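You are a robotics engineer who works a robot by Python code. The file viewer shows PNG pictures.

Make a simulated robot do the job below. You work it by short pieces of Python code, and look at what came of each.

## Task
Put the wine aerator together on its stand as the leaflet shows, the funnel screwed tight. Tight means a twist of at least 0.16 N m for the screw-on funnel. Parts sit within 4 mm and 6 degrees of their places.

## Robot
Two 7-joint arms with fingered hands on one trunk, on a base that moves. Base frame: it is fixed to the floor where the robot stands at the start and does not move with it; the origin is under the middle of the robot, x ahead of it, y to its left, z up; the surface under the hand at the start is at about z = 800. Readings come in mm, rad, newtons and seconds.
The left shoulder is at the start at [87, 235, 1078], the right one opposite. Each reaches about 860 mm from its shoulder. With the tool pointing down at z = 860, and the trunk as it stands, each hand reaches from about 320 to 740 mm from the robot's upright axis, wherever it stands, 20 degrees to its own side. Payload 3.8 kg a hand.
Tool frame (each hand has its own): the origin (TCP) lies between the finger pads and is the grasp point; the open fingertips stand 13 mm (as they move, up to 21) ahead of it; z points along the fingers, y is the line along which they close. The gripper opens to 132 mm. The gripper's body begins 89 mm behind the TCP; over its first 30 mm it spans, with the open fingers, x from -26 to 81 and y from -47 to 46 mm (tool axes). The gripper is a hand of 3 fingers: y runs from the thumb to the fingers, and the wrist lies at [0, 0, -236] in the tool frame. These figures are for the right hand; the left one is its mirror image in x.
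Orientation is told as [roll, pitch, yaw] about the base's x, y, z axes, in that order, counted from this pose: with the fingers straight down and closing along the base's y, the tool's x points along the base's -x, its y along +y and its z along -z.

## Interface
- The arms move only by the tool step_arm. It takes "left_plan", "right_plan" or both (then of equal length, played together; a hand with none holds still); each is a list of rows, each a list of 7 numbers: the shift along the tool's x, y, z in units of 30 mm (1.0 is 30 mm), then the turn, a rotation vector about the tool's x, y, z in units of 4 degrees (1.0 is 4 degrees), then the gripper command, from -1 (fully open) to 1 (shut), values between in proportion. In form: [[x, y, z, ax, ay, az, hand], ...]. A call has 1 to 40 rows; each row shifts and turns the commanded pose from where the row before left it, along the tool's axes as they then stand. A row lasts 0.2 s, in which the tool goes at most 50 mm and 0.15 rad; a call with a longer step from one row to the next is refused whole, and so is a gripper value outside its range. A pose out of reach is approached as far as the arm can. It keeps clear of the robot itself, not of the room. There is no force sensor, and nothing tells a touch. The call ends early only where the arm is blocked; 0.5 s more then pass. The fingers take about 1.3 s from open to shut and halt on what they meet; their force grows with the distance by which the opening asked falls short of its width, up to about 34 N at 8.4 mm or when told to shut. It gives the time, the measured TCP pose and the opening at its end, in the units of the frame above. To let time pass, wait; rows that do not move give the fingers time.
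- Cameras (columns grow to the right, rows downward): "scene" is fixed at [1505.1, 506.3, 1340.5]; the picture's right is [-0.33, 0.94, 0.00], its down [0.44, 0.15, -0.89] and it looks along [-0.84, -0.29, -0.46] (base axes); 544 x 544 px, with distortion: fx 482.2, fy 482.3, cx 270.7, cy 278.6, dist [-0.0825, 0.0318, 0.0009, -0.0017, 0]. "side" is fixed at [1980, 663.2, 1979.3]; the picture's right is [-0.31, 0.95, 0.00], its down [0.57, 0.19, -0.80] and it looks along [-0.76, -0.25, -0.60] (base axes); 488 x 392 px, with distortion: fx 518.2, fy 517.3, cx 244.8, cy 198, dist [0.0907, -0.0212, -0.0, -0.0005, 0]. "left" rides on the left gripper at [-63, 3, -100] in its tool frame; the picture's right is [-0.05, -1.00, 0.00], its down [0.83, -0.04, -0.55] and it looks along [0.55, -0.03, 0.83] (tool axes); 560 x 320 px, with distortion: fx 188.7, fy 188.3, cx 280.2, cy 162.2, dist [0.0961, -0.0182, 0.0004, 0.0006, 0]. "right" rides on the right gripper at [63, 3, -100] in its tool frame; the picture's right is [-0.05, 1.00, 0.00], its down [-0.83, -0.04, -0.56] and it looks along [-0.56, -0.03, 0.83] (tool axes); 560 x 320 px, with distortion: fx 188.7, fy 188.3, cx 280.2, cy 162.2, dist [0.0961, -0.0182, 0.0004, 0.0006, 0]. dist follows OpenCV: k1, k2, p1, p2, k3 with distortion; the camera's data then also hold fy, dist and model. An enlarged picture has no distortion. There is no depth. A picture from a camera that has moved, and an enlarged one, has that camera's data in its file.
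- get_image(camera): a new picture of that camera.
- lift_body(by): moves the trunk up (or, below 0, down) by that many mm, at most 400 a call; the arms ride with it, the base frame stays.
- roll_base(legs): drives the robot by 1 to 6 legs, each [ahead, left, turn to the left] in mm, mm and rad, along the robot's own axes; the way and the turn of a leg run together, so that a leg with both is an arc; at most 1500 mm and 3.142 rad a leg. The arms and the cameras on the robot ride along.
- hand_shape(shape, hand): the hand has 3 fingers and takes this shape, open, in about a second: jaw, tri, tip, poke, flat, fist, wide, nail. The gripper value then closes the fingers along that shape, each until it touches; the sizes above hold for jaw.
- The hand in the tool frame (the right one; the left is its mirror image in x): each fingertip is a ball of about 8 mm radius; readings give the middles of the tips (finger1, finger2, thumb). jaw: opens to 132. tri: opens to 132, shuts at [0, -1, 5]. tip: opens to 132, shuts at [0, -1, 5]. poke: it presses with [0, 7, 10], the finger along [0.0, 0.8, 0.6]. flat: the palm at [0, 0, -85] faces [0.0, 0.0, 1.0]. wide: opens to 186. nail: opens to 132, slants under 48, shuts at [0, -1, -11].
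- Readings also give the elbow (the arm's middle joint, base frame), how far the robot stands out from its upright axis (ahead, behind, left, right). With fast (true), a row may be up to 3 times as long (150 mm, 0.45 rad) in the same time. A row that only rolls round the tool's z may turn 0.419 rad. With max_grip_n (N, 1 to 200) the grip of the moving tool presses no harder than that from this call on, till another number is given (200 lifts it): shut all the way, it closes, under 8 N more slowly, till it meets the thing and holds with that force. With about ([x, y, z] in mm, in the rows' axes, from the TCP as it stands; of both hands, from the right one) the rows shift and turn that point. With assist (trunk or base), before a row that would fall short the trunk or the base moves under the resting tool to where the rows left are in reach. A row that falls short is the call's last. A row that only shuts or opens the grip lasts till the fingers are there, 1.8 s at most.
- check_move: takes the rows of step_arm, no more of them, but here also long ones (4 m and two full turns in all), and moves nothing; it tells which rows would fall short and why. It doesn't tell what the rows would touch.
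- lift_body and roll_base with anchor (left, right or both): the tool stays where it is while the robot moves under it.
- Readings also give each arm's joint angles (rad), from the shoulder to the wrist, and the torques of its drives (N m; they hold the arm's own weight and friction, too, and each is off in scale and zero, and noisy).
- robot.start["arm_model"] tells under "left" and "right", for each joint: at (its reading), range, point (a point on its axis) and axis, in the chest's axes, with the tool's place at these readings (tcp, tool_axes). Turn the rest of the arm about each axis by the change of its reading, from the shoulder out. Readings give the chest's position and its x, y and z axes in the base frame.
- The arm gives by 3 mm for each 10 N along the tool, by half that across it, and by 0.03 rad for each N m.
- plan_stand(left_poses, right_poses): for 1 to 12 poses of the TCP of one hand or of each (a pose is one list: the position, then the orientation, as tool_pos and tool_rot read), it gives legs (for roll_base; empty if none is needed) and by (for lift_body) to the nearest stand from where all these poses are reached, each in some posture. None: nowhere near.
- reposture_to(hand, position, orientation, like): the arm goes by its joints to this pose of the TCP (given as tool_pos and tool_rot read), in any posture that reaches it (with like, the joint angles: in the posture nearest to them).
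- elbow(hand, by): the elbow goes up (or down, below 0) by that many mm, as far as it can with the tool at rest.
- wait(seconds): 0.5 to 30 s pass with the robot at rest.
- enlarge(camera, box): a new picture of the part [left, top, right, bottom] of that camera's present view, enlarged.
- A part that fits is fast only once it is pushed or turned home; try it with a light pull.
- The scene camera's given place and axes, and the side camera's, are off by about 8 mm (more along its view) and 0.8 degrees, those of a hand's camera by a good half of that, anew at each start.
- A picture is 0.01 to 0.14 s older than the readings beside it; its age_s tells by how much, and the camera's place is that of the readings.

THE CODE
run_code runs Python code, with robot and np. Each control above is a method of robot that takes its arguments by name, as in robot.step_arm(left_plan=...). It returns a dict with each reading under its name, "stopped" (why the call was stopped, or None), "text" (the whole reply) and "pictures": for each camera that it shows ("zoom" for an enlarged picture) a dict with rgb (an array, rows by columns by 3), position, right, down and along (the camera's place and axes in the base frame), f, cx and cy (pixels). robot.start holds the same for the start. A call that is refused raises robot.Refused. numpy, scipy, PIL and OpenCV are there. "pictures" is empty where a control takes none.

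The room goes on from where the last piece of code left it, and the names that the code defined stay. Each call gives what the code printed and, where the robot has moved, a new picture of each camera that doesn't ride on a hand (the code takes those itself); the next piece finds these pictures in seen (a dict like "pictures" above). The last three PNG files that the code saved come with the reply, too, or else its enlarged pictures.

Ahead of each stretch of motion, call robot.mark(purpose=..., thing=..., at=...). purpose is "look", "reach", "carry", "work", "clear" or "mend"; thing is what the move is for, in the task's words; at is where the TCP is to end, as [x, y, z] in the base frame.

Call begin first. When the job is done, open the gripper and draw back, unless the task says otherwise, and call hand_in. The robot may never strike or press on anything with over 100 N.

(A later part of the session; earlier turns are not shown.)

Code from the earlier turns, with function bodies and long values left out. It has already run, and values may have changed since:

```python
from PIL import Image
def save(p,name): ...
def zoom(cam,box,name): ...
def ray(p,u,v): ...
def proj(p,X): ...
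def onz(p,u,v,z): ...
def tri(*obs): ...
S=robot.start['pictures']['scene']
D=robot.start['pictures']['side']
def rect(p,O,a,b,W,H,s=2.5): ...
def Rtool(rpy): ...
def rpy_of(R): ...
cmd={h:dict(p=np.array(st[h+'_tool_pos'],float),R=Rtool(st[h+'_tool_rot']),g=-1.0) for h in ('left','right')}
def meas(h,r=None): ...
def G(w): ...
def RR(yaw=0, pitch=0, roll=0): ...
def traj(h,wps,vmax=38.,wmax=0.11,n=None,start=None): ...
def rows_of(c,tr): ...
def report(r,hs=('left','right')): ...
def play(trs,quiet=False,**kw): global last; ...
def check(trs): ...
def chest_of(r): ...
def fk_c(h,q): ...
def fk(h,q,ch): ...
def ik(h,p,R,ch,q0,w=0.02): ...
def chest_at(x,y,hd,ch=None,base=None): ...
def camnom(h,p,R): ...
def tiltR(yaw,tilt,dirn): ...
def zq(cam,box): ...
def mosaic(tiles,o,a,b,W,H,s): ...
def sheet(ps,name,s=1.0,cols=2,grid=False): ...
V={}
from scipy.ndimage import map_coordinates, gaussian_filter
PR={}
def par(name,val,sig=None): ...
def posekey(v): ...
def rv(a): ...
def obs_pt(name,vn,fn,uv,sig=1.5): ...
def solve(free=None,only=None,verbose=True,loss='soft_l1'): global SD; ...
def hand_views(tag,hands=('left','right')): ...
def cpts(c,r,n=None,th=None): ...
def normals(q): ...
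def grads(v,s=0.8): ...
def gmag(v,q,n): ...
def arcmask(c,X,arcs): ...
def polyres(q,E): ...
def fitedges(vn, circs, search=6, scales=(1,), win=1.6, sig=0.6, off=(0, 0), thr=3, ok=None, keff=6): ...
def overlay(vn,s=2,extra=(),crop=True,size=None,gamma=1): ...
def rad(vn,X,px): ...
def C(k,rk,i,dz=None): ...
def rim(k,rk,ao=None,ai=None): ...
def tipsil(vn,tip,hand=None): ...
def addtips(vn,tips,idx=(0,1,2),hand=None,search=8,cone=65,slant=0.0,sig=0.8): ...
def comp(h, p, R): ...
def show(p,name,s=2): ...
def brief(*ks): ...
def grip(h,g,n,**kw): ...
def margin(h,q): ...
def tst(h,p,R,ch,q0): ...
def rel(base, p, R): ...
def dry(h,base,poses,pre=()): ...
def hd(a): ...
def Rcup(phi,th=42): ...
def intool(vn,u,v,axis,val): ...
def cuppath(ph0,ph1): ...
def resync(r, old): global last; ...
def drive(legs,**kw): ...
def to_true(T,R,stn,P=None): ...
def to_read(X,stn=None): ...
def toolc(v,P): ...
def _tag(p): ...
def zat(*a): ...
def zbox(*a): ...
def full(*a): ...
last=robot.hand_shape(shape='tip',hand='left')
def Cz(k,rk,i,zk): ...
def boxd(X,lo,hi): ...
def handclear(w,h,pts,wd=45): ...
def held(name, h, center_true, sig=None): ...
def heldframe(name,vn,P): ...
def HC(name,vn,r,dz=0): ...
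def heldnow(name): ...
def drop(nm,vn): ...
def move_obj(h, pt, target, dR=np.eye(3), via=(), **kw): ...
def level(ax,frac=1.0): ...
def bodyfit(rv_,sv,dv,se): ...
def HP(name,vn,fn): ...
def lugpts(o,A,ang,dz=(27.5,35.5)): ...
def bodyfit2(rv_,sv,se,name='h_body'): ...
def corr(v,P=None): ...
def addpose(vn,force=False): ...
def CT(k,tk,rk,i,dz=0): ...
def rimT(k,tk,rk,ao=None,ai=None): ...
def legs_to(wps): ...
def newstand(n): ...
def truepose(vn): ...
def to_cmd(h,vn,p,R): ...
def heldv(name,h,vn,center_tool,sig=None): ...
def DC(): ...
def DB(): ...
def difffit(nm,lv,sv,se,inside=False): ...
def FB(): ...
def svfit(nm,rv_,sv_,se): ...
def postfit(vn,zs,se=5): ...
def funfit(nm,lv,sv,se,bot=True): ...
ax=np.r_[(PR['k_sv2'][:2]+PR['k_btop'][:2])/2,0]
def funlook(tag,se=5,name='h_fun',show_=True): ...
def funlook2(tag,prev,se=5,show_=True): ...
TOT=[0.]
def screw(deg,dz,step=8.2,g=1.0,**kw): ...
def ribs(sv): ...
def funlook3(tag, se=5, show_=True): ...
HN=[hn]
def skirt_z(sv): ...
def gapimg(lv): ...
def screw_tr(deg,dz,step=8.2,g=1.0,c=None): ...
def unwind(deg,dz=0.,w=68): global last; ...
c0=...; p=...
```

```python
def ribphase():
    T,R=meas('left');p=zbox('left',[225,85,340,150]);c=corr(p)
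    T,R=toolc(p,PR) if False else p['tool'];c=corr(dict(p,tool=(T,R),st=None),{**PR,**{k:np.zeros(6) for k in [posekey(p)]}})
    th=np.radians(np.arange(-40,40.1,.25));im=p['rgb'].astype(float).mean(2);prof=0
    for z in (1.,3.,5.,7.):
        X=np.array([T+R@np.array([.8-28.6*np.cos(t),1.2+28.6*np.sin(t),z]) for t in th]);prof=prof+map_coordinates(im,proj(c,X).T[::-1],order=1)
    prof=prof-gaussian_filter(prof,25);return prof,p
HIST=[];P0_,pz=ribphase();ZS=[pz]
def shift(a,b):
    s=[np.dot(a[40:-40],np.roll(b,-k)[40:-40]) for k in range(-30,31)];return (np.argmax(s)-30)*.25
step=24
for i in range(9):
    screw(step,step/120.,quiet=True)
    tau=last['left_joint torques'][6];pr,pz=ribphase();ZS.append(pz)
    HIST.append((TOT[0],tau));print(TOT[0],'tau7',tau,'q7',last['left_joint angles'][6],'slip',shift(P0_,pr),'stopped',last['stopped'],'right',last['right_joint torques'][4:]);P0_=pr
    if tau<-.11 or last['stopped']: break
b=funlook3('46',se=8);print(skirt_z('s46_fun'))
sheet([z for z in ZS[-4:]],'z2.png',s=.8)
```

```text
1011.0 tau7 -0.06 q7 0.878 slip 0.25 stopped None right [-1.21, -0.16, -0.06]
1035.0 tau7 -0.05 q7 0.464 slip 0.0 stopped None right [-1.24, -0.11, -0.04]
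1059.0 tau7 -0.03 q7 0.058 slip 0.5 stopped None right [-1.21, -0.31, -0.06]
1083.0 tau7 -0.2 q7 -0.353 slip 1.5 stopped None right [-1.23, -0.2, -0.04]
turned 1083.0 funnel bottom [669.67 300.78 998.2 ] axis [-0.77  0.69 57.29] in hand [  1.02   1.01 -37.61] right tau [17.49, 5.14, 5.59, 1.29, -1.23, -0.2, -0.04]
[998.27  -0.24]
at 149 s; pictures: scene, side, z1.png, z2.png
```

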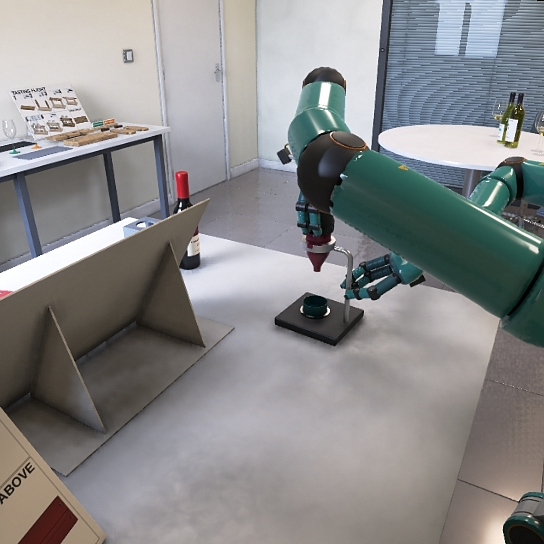

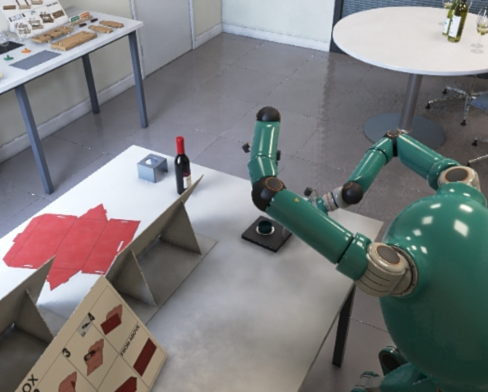

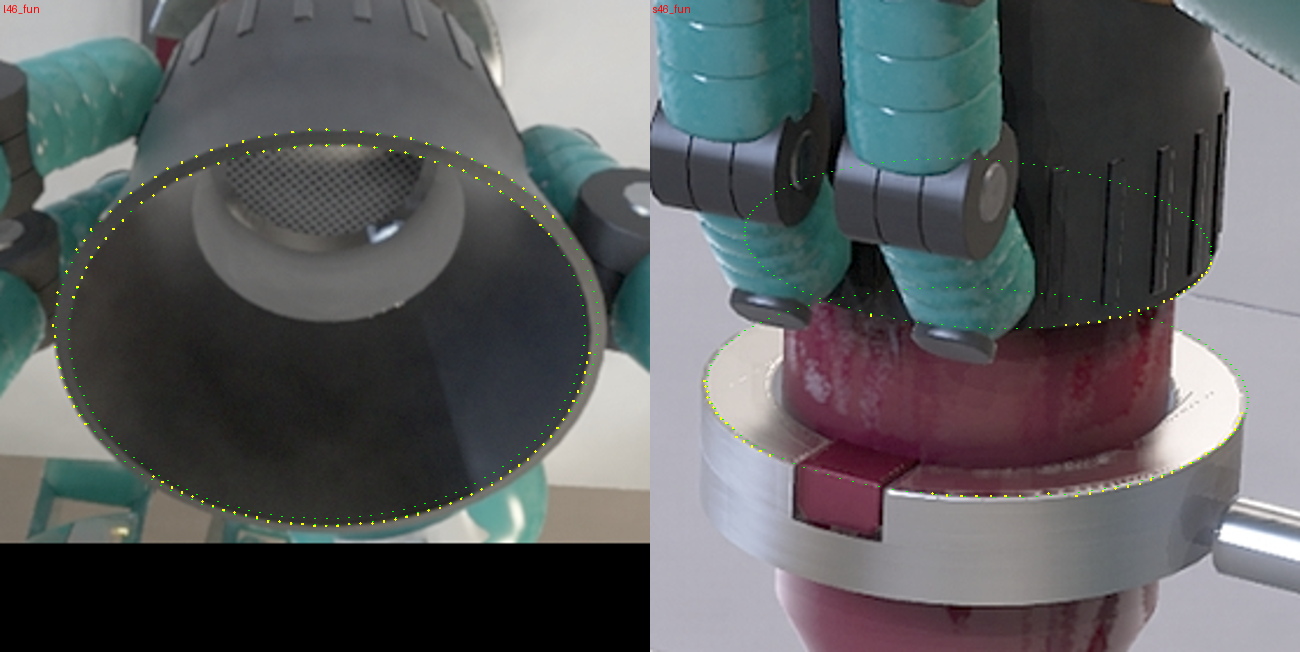

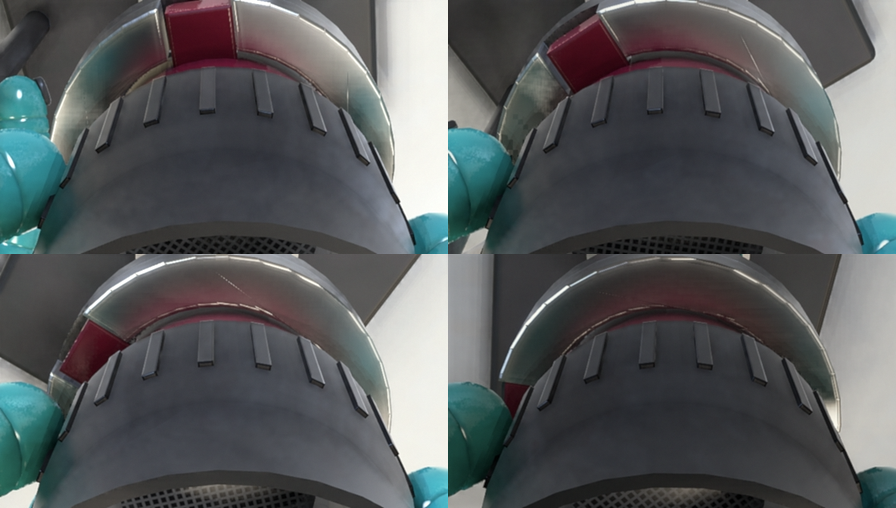

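```python
for i in range(3):
    screw(7,0.05,quiet=True)
    tau=last['left_joint torques'][6];pr,pz=ribphase();ZS.append(pz);sl=shift(P0_,pr)
    HIST.append((TOT[0],tau));print(TOT[0],'tau7',tau,'q7',last['left_joint angles'][6],'slip',sl,'stopped',last['stopped'],'right',last['right_joint torques'][4:]);P0_=pr
    if tau<-.29 or abs(sl)>4.5 or last['stopped']: break
b=funlook3('47',se=8);print(skirt_z('s47_fun'))
sheet([z for z in ZS[-4:]],'z2.png',s=.8)
```

```text
1090.0 tau7 -0.4 q7 -0.464 slip 2.0 stopped None right [-1.19, -0.28, -0.08]
turned 1090.0 funnel bottom [669.85 300.68 998.26] axis [-1.03  0.71 57.29] in hand [  0.33   0.81 -37.93] right tau [17.65, 5.05, 5.39, 1.8, -1.19, -0.28, -0.08]
[998.33  -0.36]
at 149 s; pictures: scene, side, z1.png, z2.png
```

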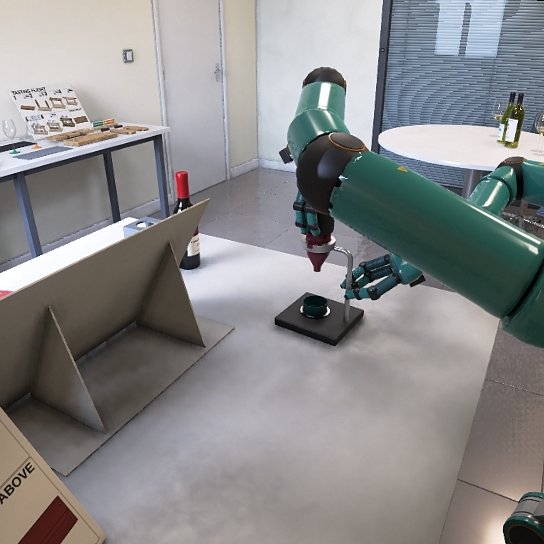

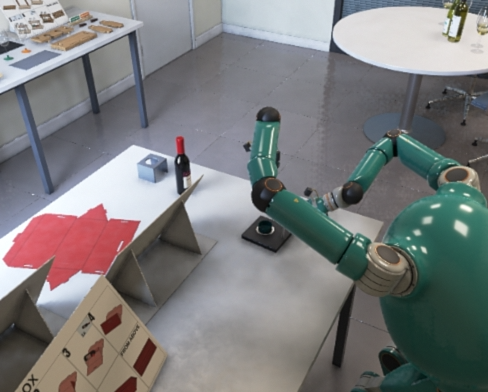

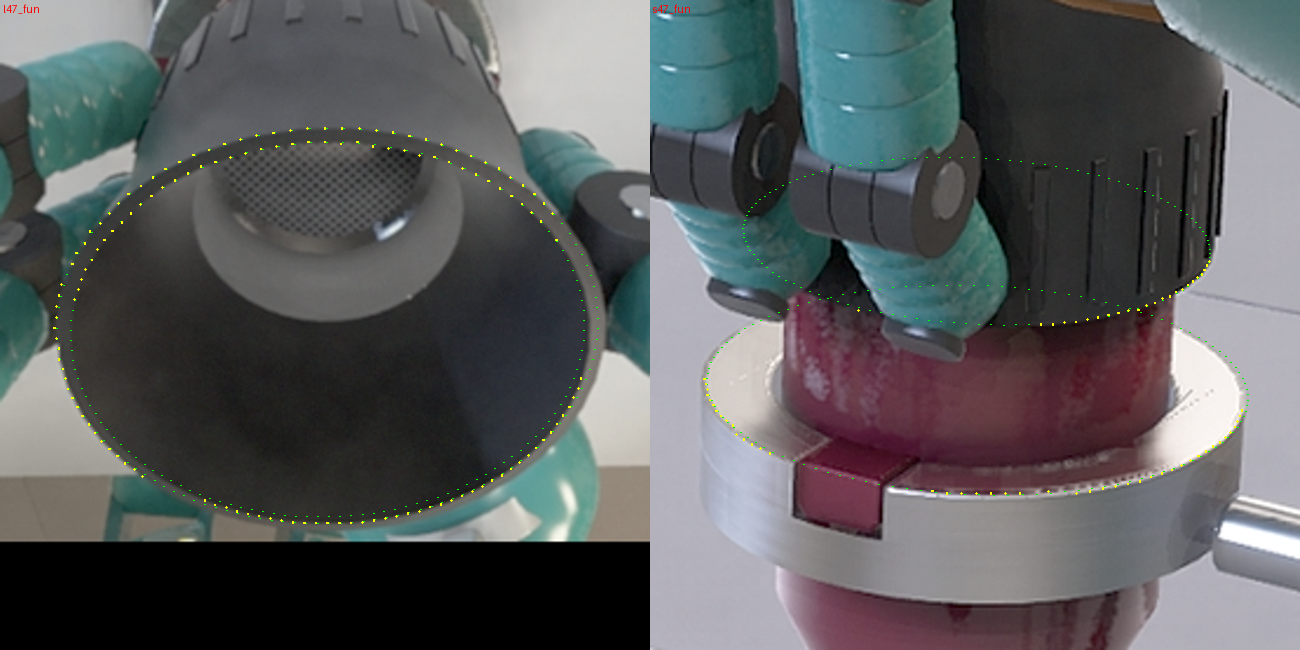

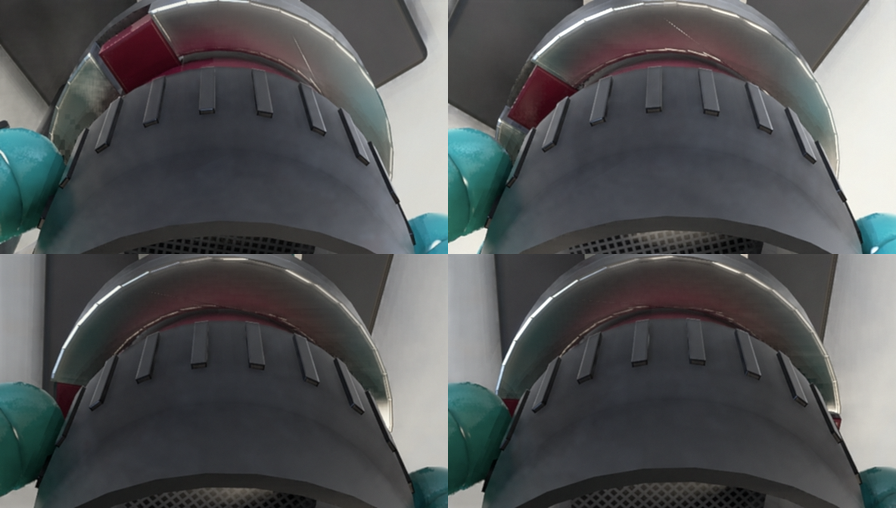

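```python
robot.mark(purpose='clear',thing='funnel',at=[800,390,1095])
c0=cmd['left'];c1=cmd['right']
op=[dict(p=c0['p'],R=c0['R'],g=G(78))]
tl=traj('left',[(c0['p']+[0,0,40],None,G(78)),(c0['p']+[2,2,76],None,G(78)),((800,385,1100),None,G(80))],vmax=30,start=op[0])
offR=c1['p']-meas('right')[0]
opR=[dict(c1)]*2+[dict(c1,g=G(w)) for w in (18,36,40)]
tr=opR+traj('right',[(c1['p']-50*c1['R'][:,2],None,G(44)),(np.array([645,460,985])+offR,tiltR(108,42,-72),G(55)),(np.array([590,490,1020])+offR,tiltR(108,20,-72),G(70))],vmax=30,start=opR[-1])
txt=check({'left':tl,'right':tr});print(len(tl),len(tr),txt)
if 'short' not in txt:
    play({'left':op},quiet=True);print('tau7 open',last['left_joint torques'][6],last['left_gripper_width'])
    V['s48']=zat('scene',corr(S),np.r_[ax[:2],1015],76)
    play({'left':tl,'right':tr})
    V['s49']=zat('scene',corr(S),np.r_[ax[:2],1005],76)
    V['s49_all']=zat('scene',corr(S),np.r_[ax[:2],925],150)
    V['d49_all']=zat('side',corr(D),np.r_[ax[:2],950],130)
    sheet([overlay(v,crop=False,s=1,gamma=.8) for v in ('s47_fun','s48','s49','s49_all','d49_all')],'z1.png',cols=3)
```

```text
10 16 every row is in reach
left fingertips at the last pose, as now bent (base frame): [[829.0, 363.0, 1090.0], [834.0, 387.0, 1090.0], [768.0, 393.0, 1091.0]]
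right fingertips at the last pose, as now bent (base frame): [[584.0, 475.0, 1018.0], [580.0, 497.0, 1010.0], [601.0, 493.0, 1015.0]]
tau7 open 0.07 76.8
t 154.3 stopped None
left [ 799.8  383.8 1094.6] [  -0.11    0.23 -106.11] w 79.2 err [-0.2 -1.2 -5.4] [ 0.1   0.22 -0.2 ] 
   q [2.461, 1.171, -1.337, 1.726, -1.037, 1.822, -0.271] tau [12.93, 0.11, 5.0, -2.22, -0.16, 0.33, -0.03] elb [1084.5, 407.0, 1244.0]
right [ 590.8  490.8 1018.9] [ -0.46  20.05 107.6 ] w 68.8 err [-2.99  1.   -2.9 ] [ 0.08 -0.43 -0.24] 
   q [2.271, 1.29, -1.241, 2.182, -1.316, 1.382, -0.836] tau [14.38, 2.4, 4.38, -1.7, -0.42, -0.09, -0.01] elb [324.7, 743.1, 1203.6]
at 154 s; pictures: scene, side, z1.png
```

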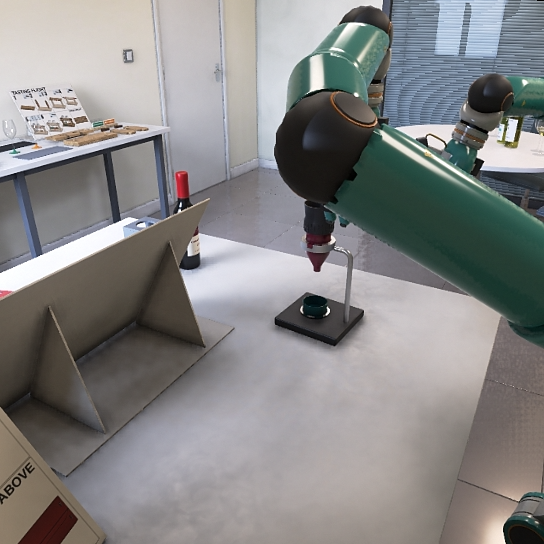

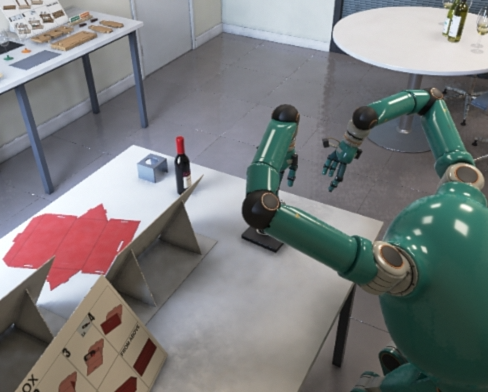

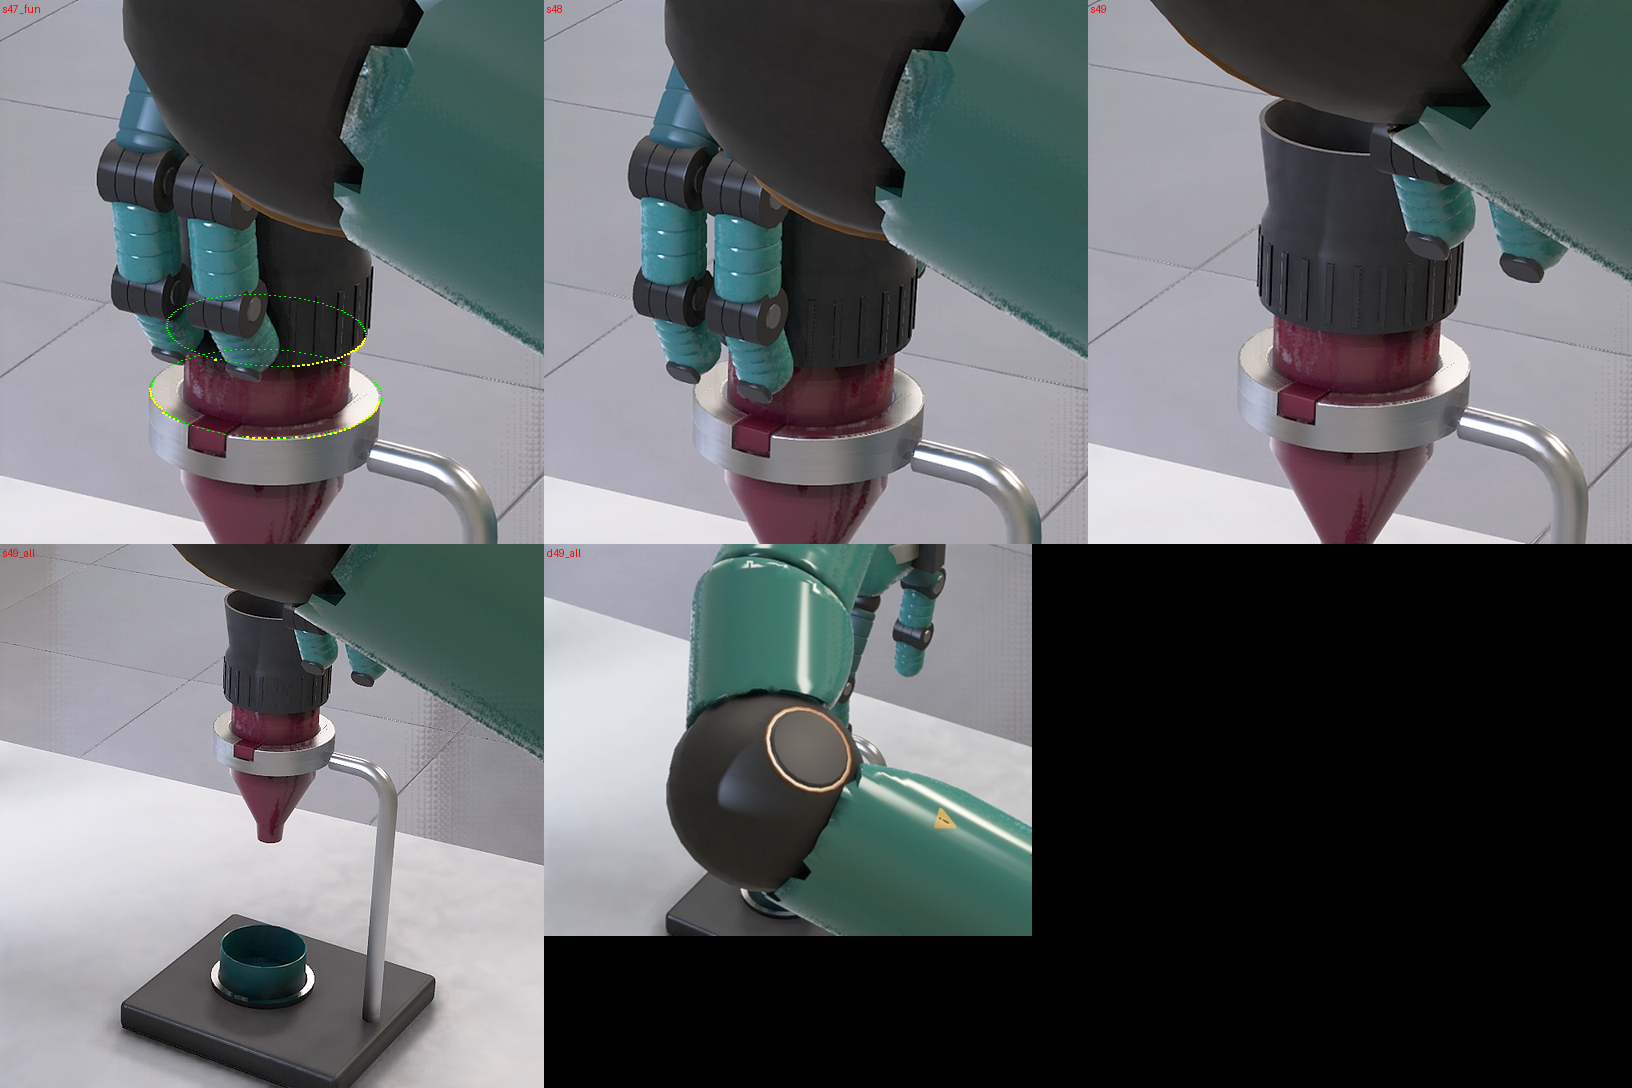

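```python
full('right','R50');addpose('R50');full('left','L50');addpose('L50')
V['s50_cup']=zat('scene',corr(S),PR['k_bringc'],76)
par('f_fun',np.r_[ax[:2],998.3],3);par('t_fun',[0,0],3);par('f_cup',PR['k_cupseat'],3);par('t_cup',[0,0],3);par('f_ring',PR['k_ringc'],3);par('f_bring',PR['k_bringc'],3)
for se in (4,2):
    fitedges('s49',{'b':(CT('f_fun','t_fun','r_skirt',0),[(-85,85)]),'t':(CT('f_fun','t_fun','r_fun',1,51.5),[(-85,0)]),'t2':(CT('f_fun','t_fun','r_fun',0,51.5),[(220,290)])},se,thr=2)
    fitedges('s49',{'r':(C('f_ring','r_ring',0),[(-110,-45),(-10,110)])},se)
    fitedges('s50_cup',{'c':(CT('f_cup','t_cup','r_cup',0),[(100,260)]),'ci':(CT('f_cup','t_cup','r_cup',1),[(-70,70)])},se);fitedges('s50_cup',{'r':(C('f_bring','r_bring',0),[(-100,100)])},se)
    solve(verbose=False,free=lambda k:k in('f_fun','t_fun','f_cup','t_cup','f_ring','f_bring'))
brief('f_fun','t_fun','f_ring','k_ringc','f_cup','t_cup','f_bring','k_bringc')
Sn=robot.get_image(camera='scene')['pictures']['scene'];Dn=robot.get_image(camera='side')['pictures']['side']
dif=[Image.fromarray(np.clip(np.abs(a['rgb'].astype(int)-b_['rgb'].astype(int))*3,0,255).astype(np.uint8)) for a,b_ in ((Sn,S),(Dn,D))]
sheet([overlay('s49',size=540),overlay('s50_cup',size=540)]+[Image.fromarray(V['R50']['rgb']),Image.fromarray(V['L50']['rgb'])]+dif,'z1.png',cols=3)
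```

```text
f_fun [671.55 301.54 999.09] +- [1.21 0.44 0.51]
t_fun [-0.17 -0.44] +- [0.22 0.22]
f_ring [667.78 300.88 978.08] +- [2.12 0.55 0.97]
k_ringc [669.71 301.41 979.03] +- None
f_cup [669.12 301.56 842.13] +- [2.27 0.57 1.35]
t_cup [ 0.61 -0.24] +- [0.28 0.22]
f_bring [668.52 301.07 821.35] +- [2.04 0.5  1.33]
k_bringc [669.28 301.43 821.82] +- None
at 154 s; pictures: z1.png
```

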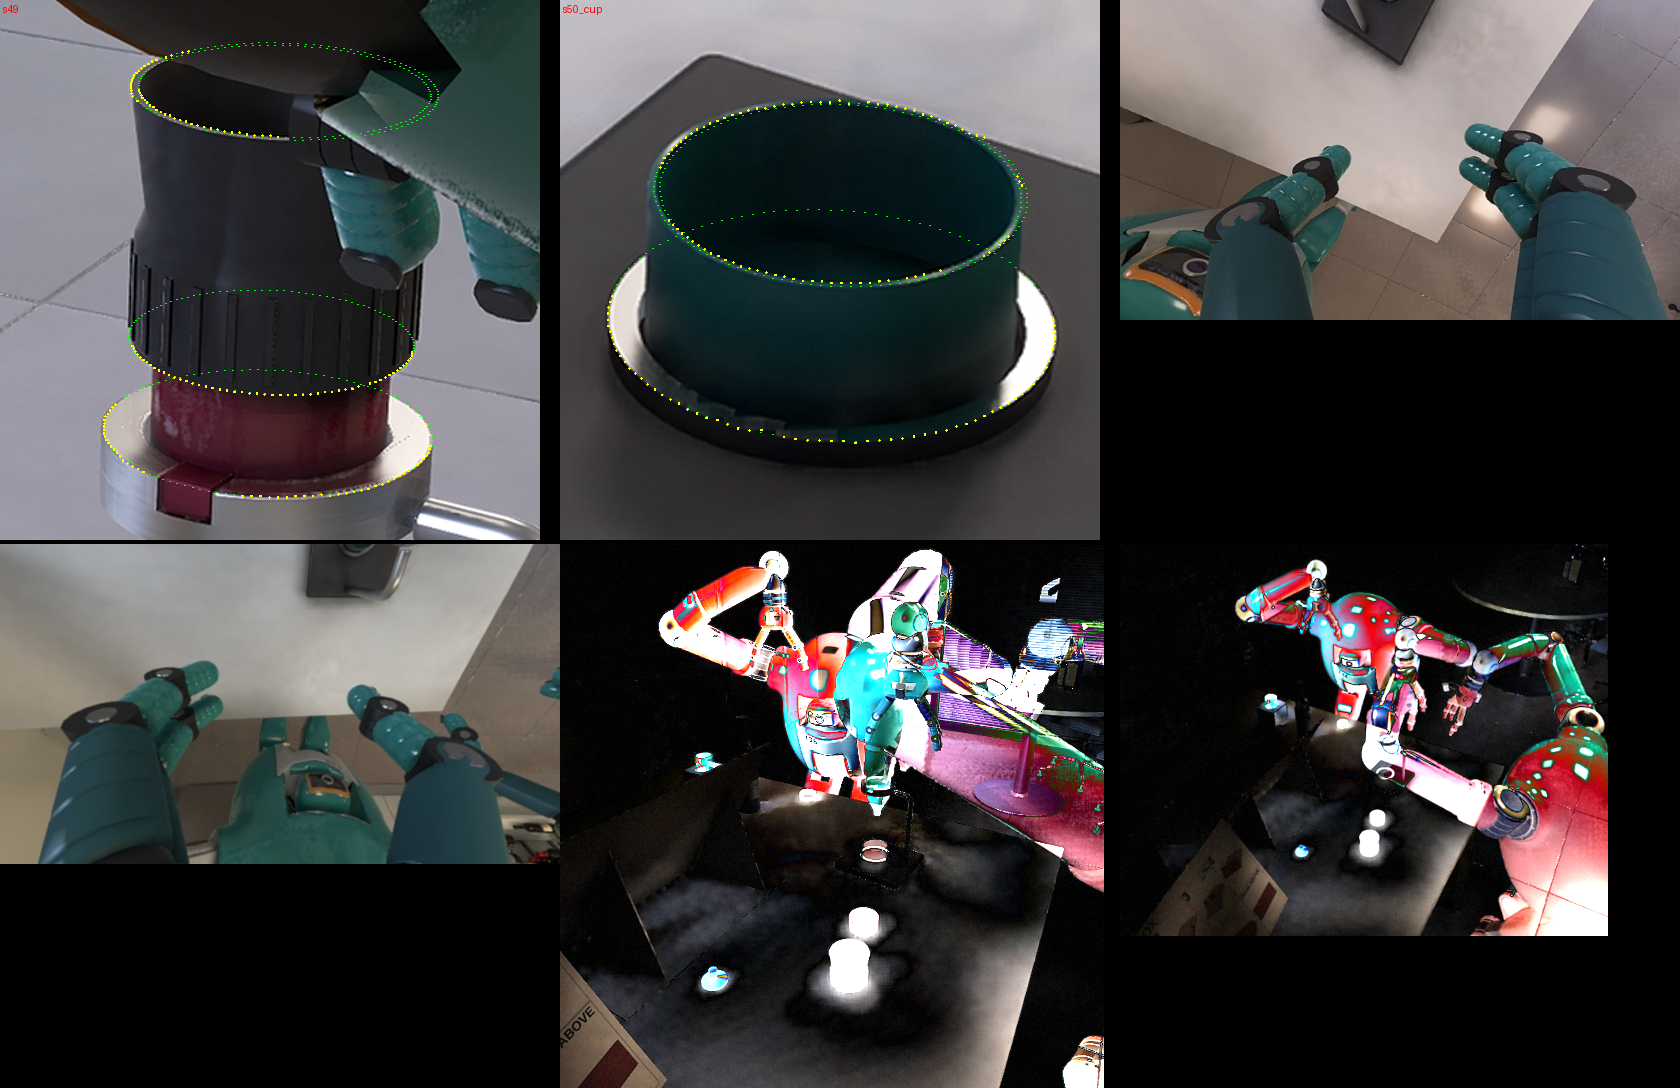

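Request:
hand_in()

```text
Handed in.
```

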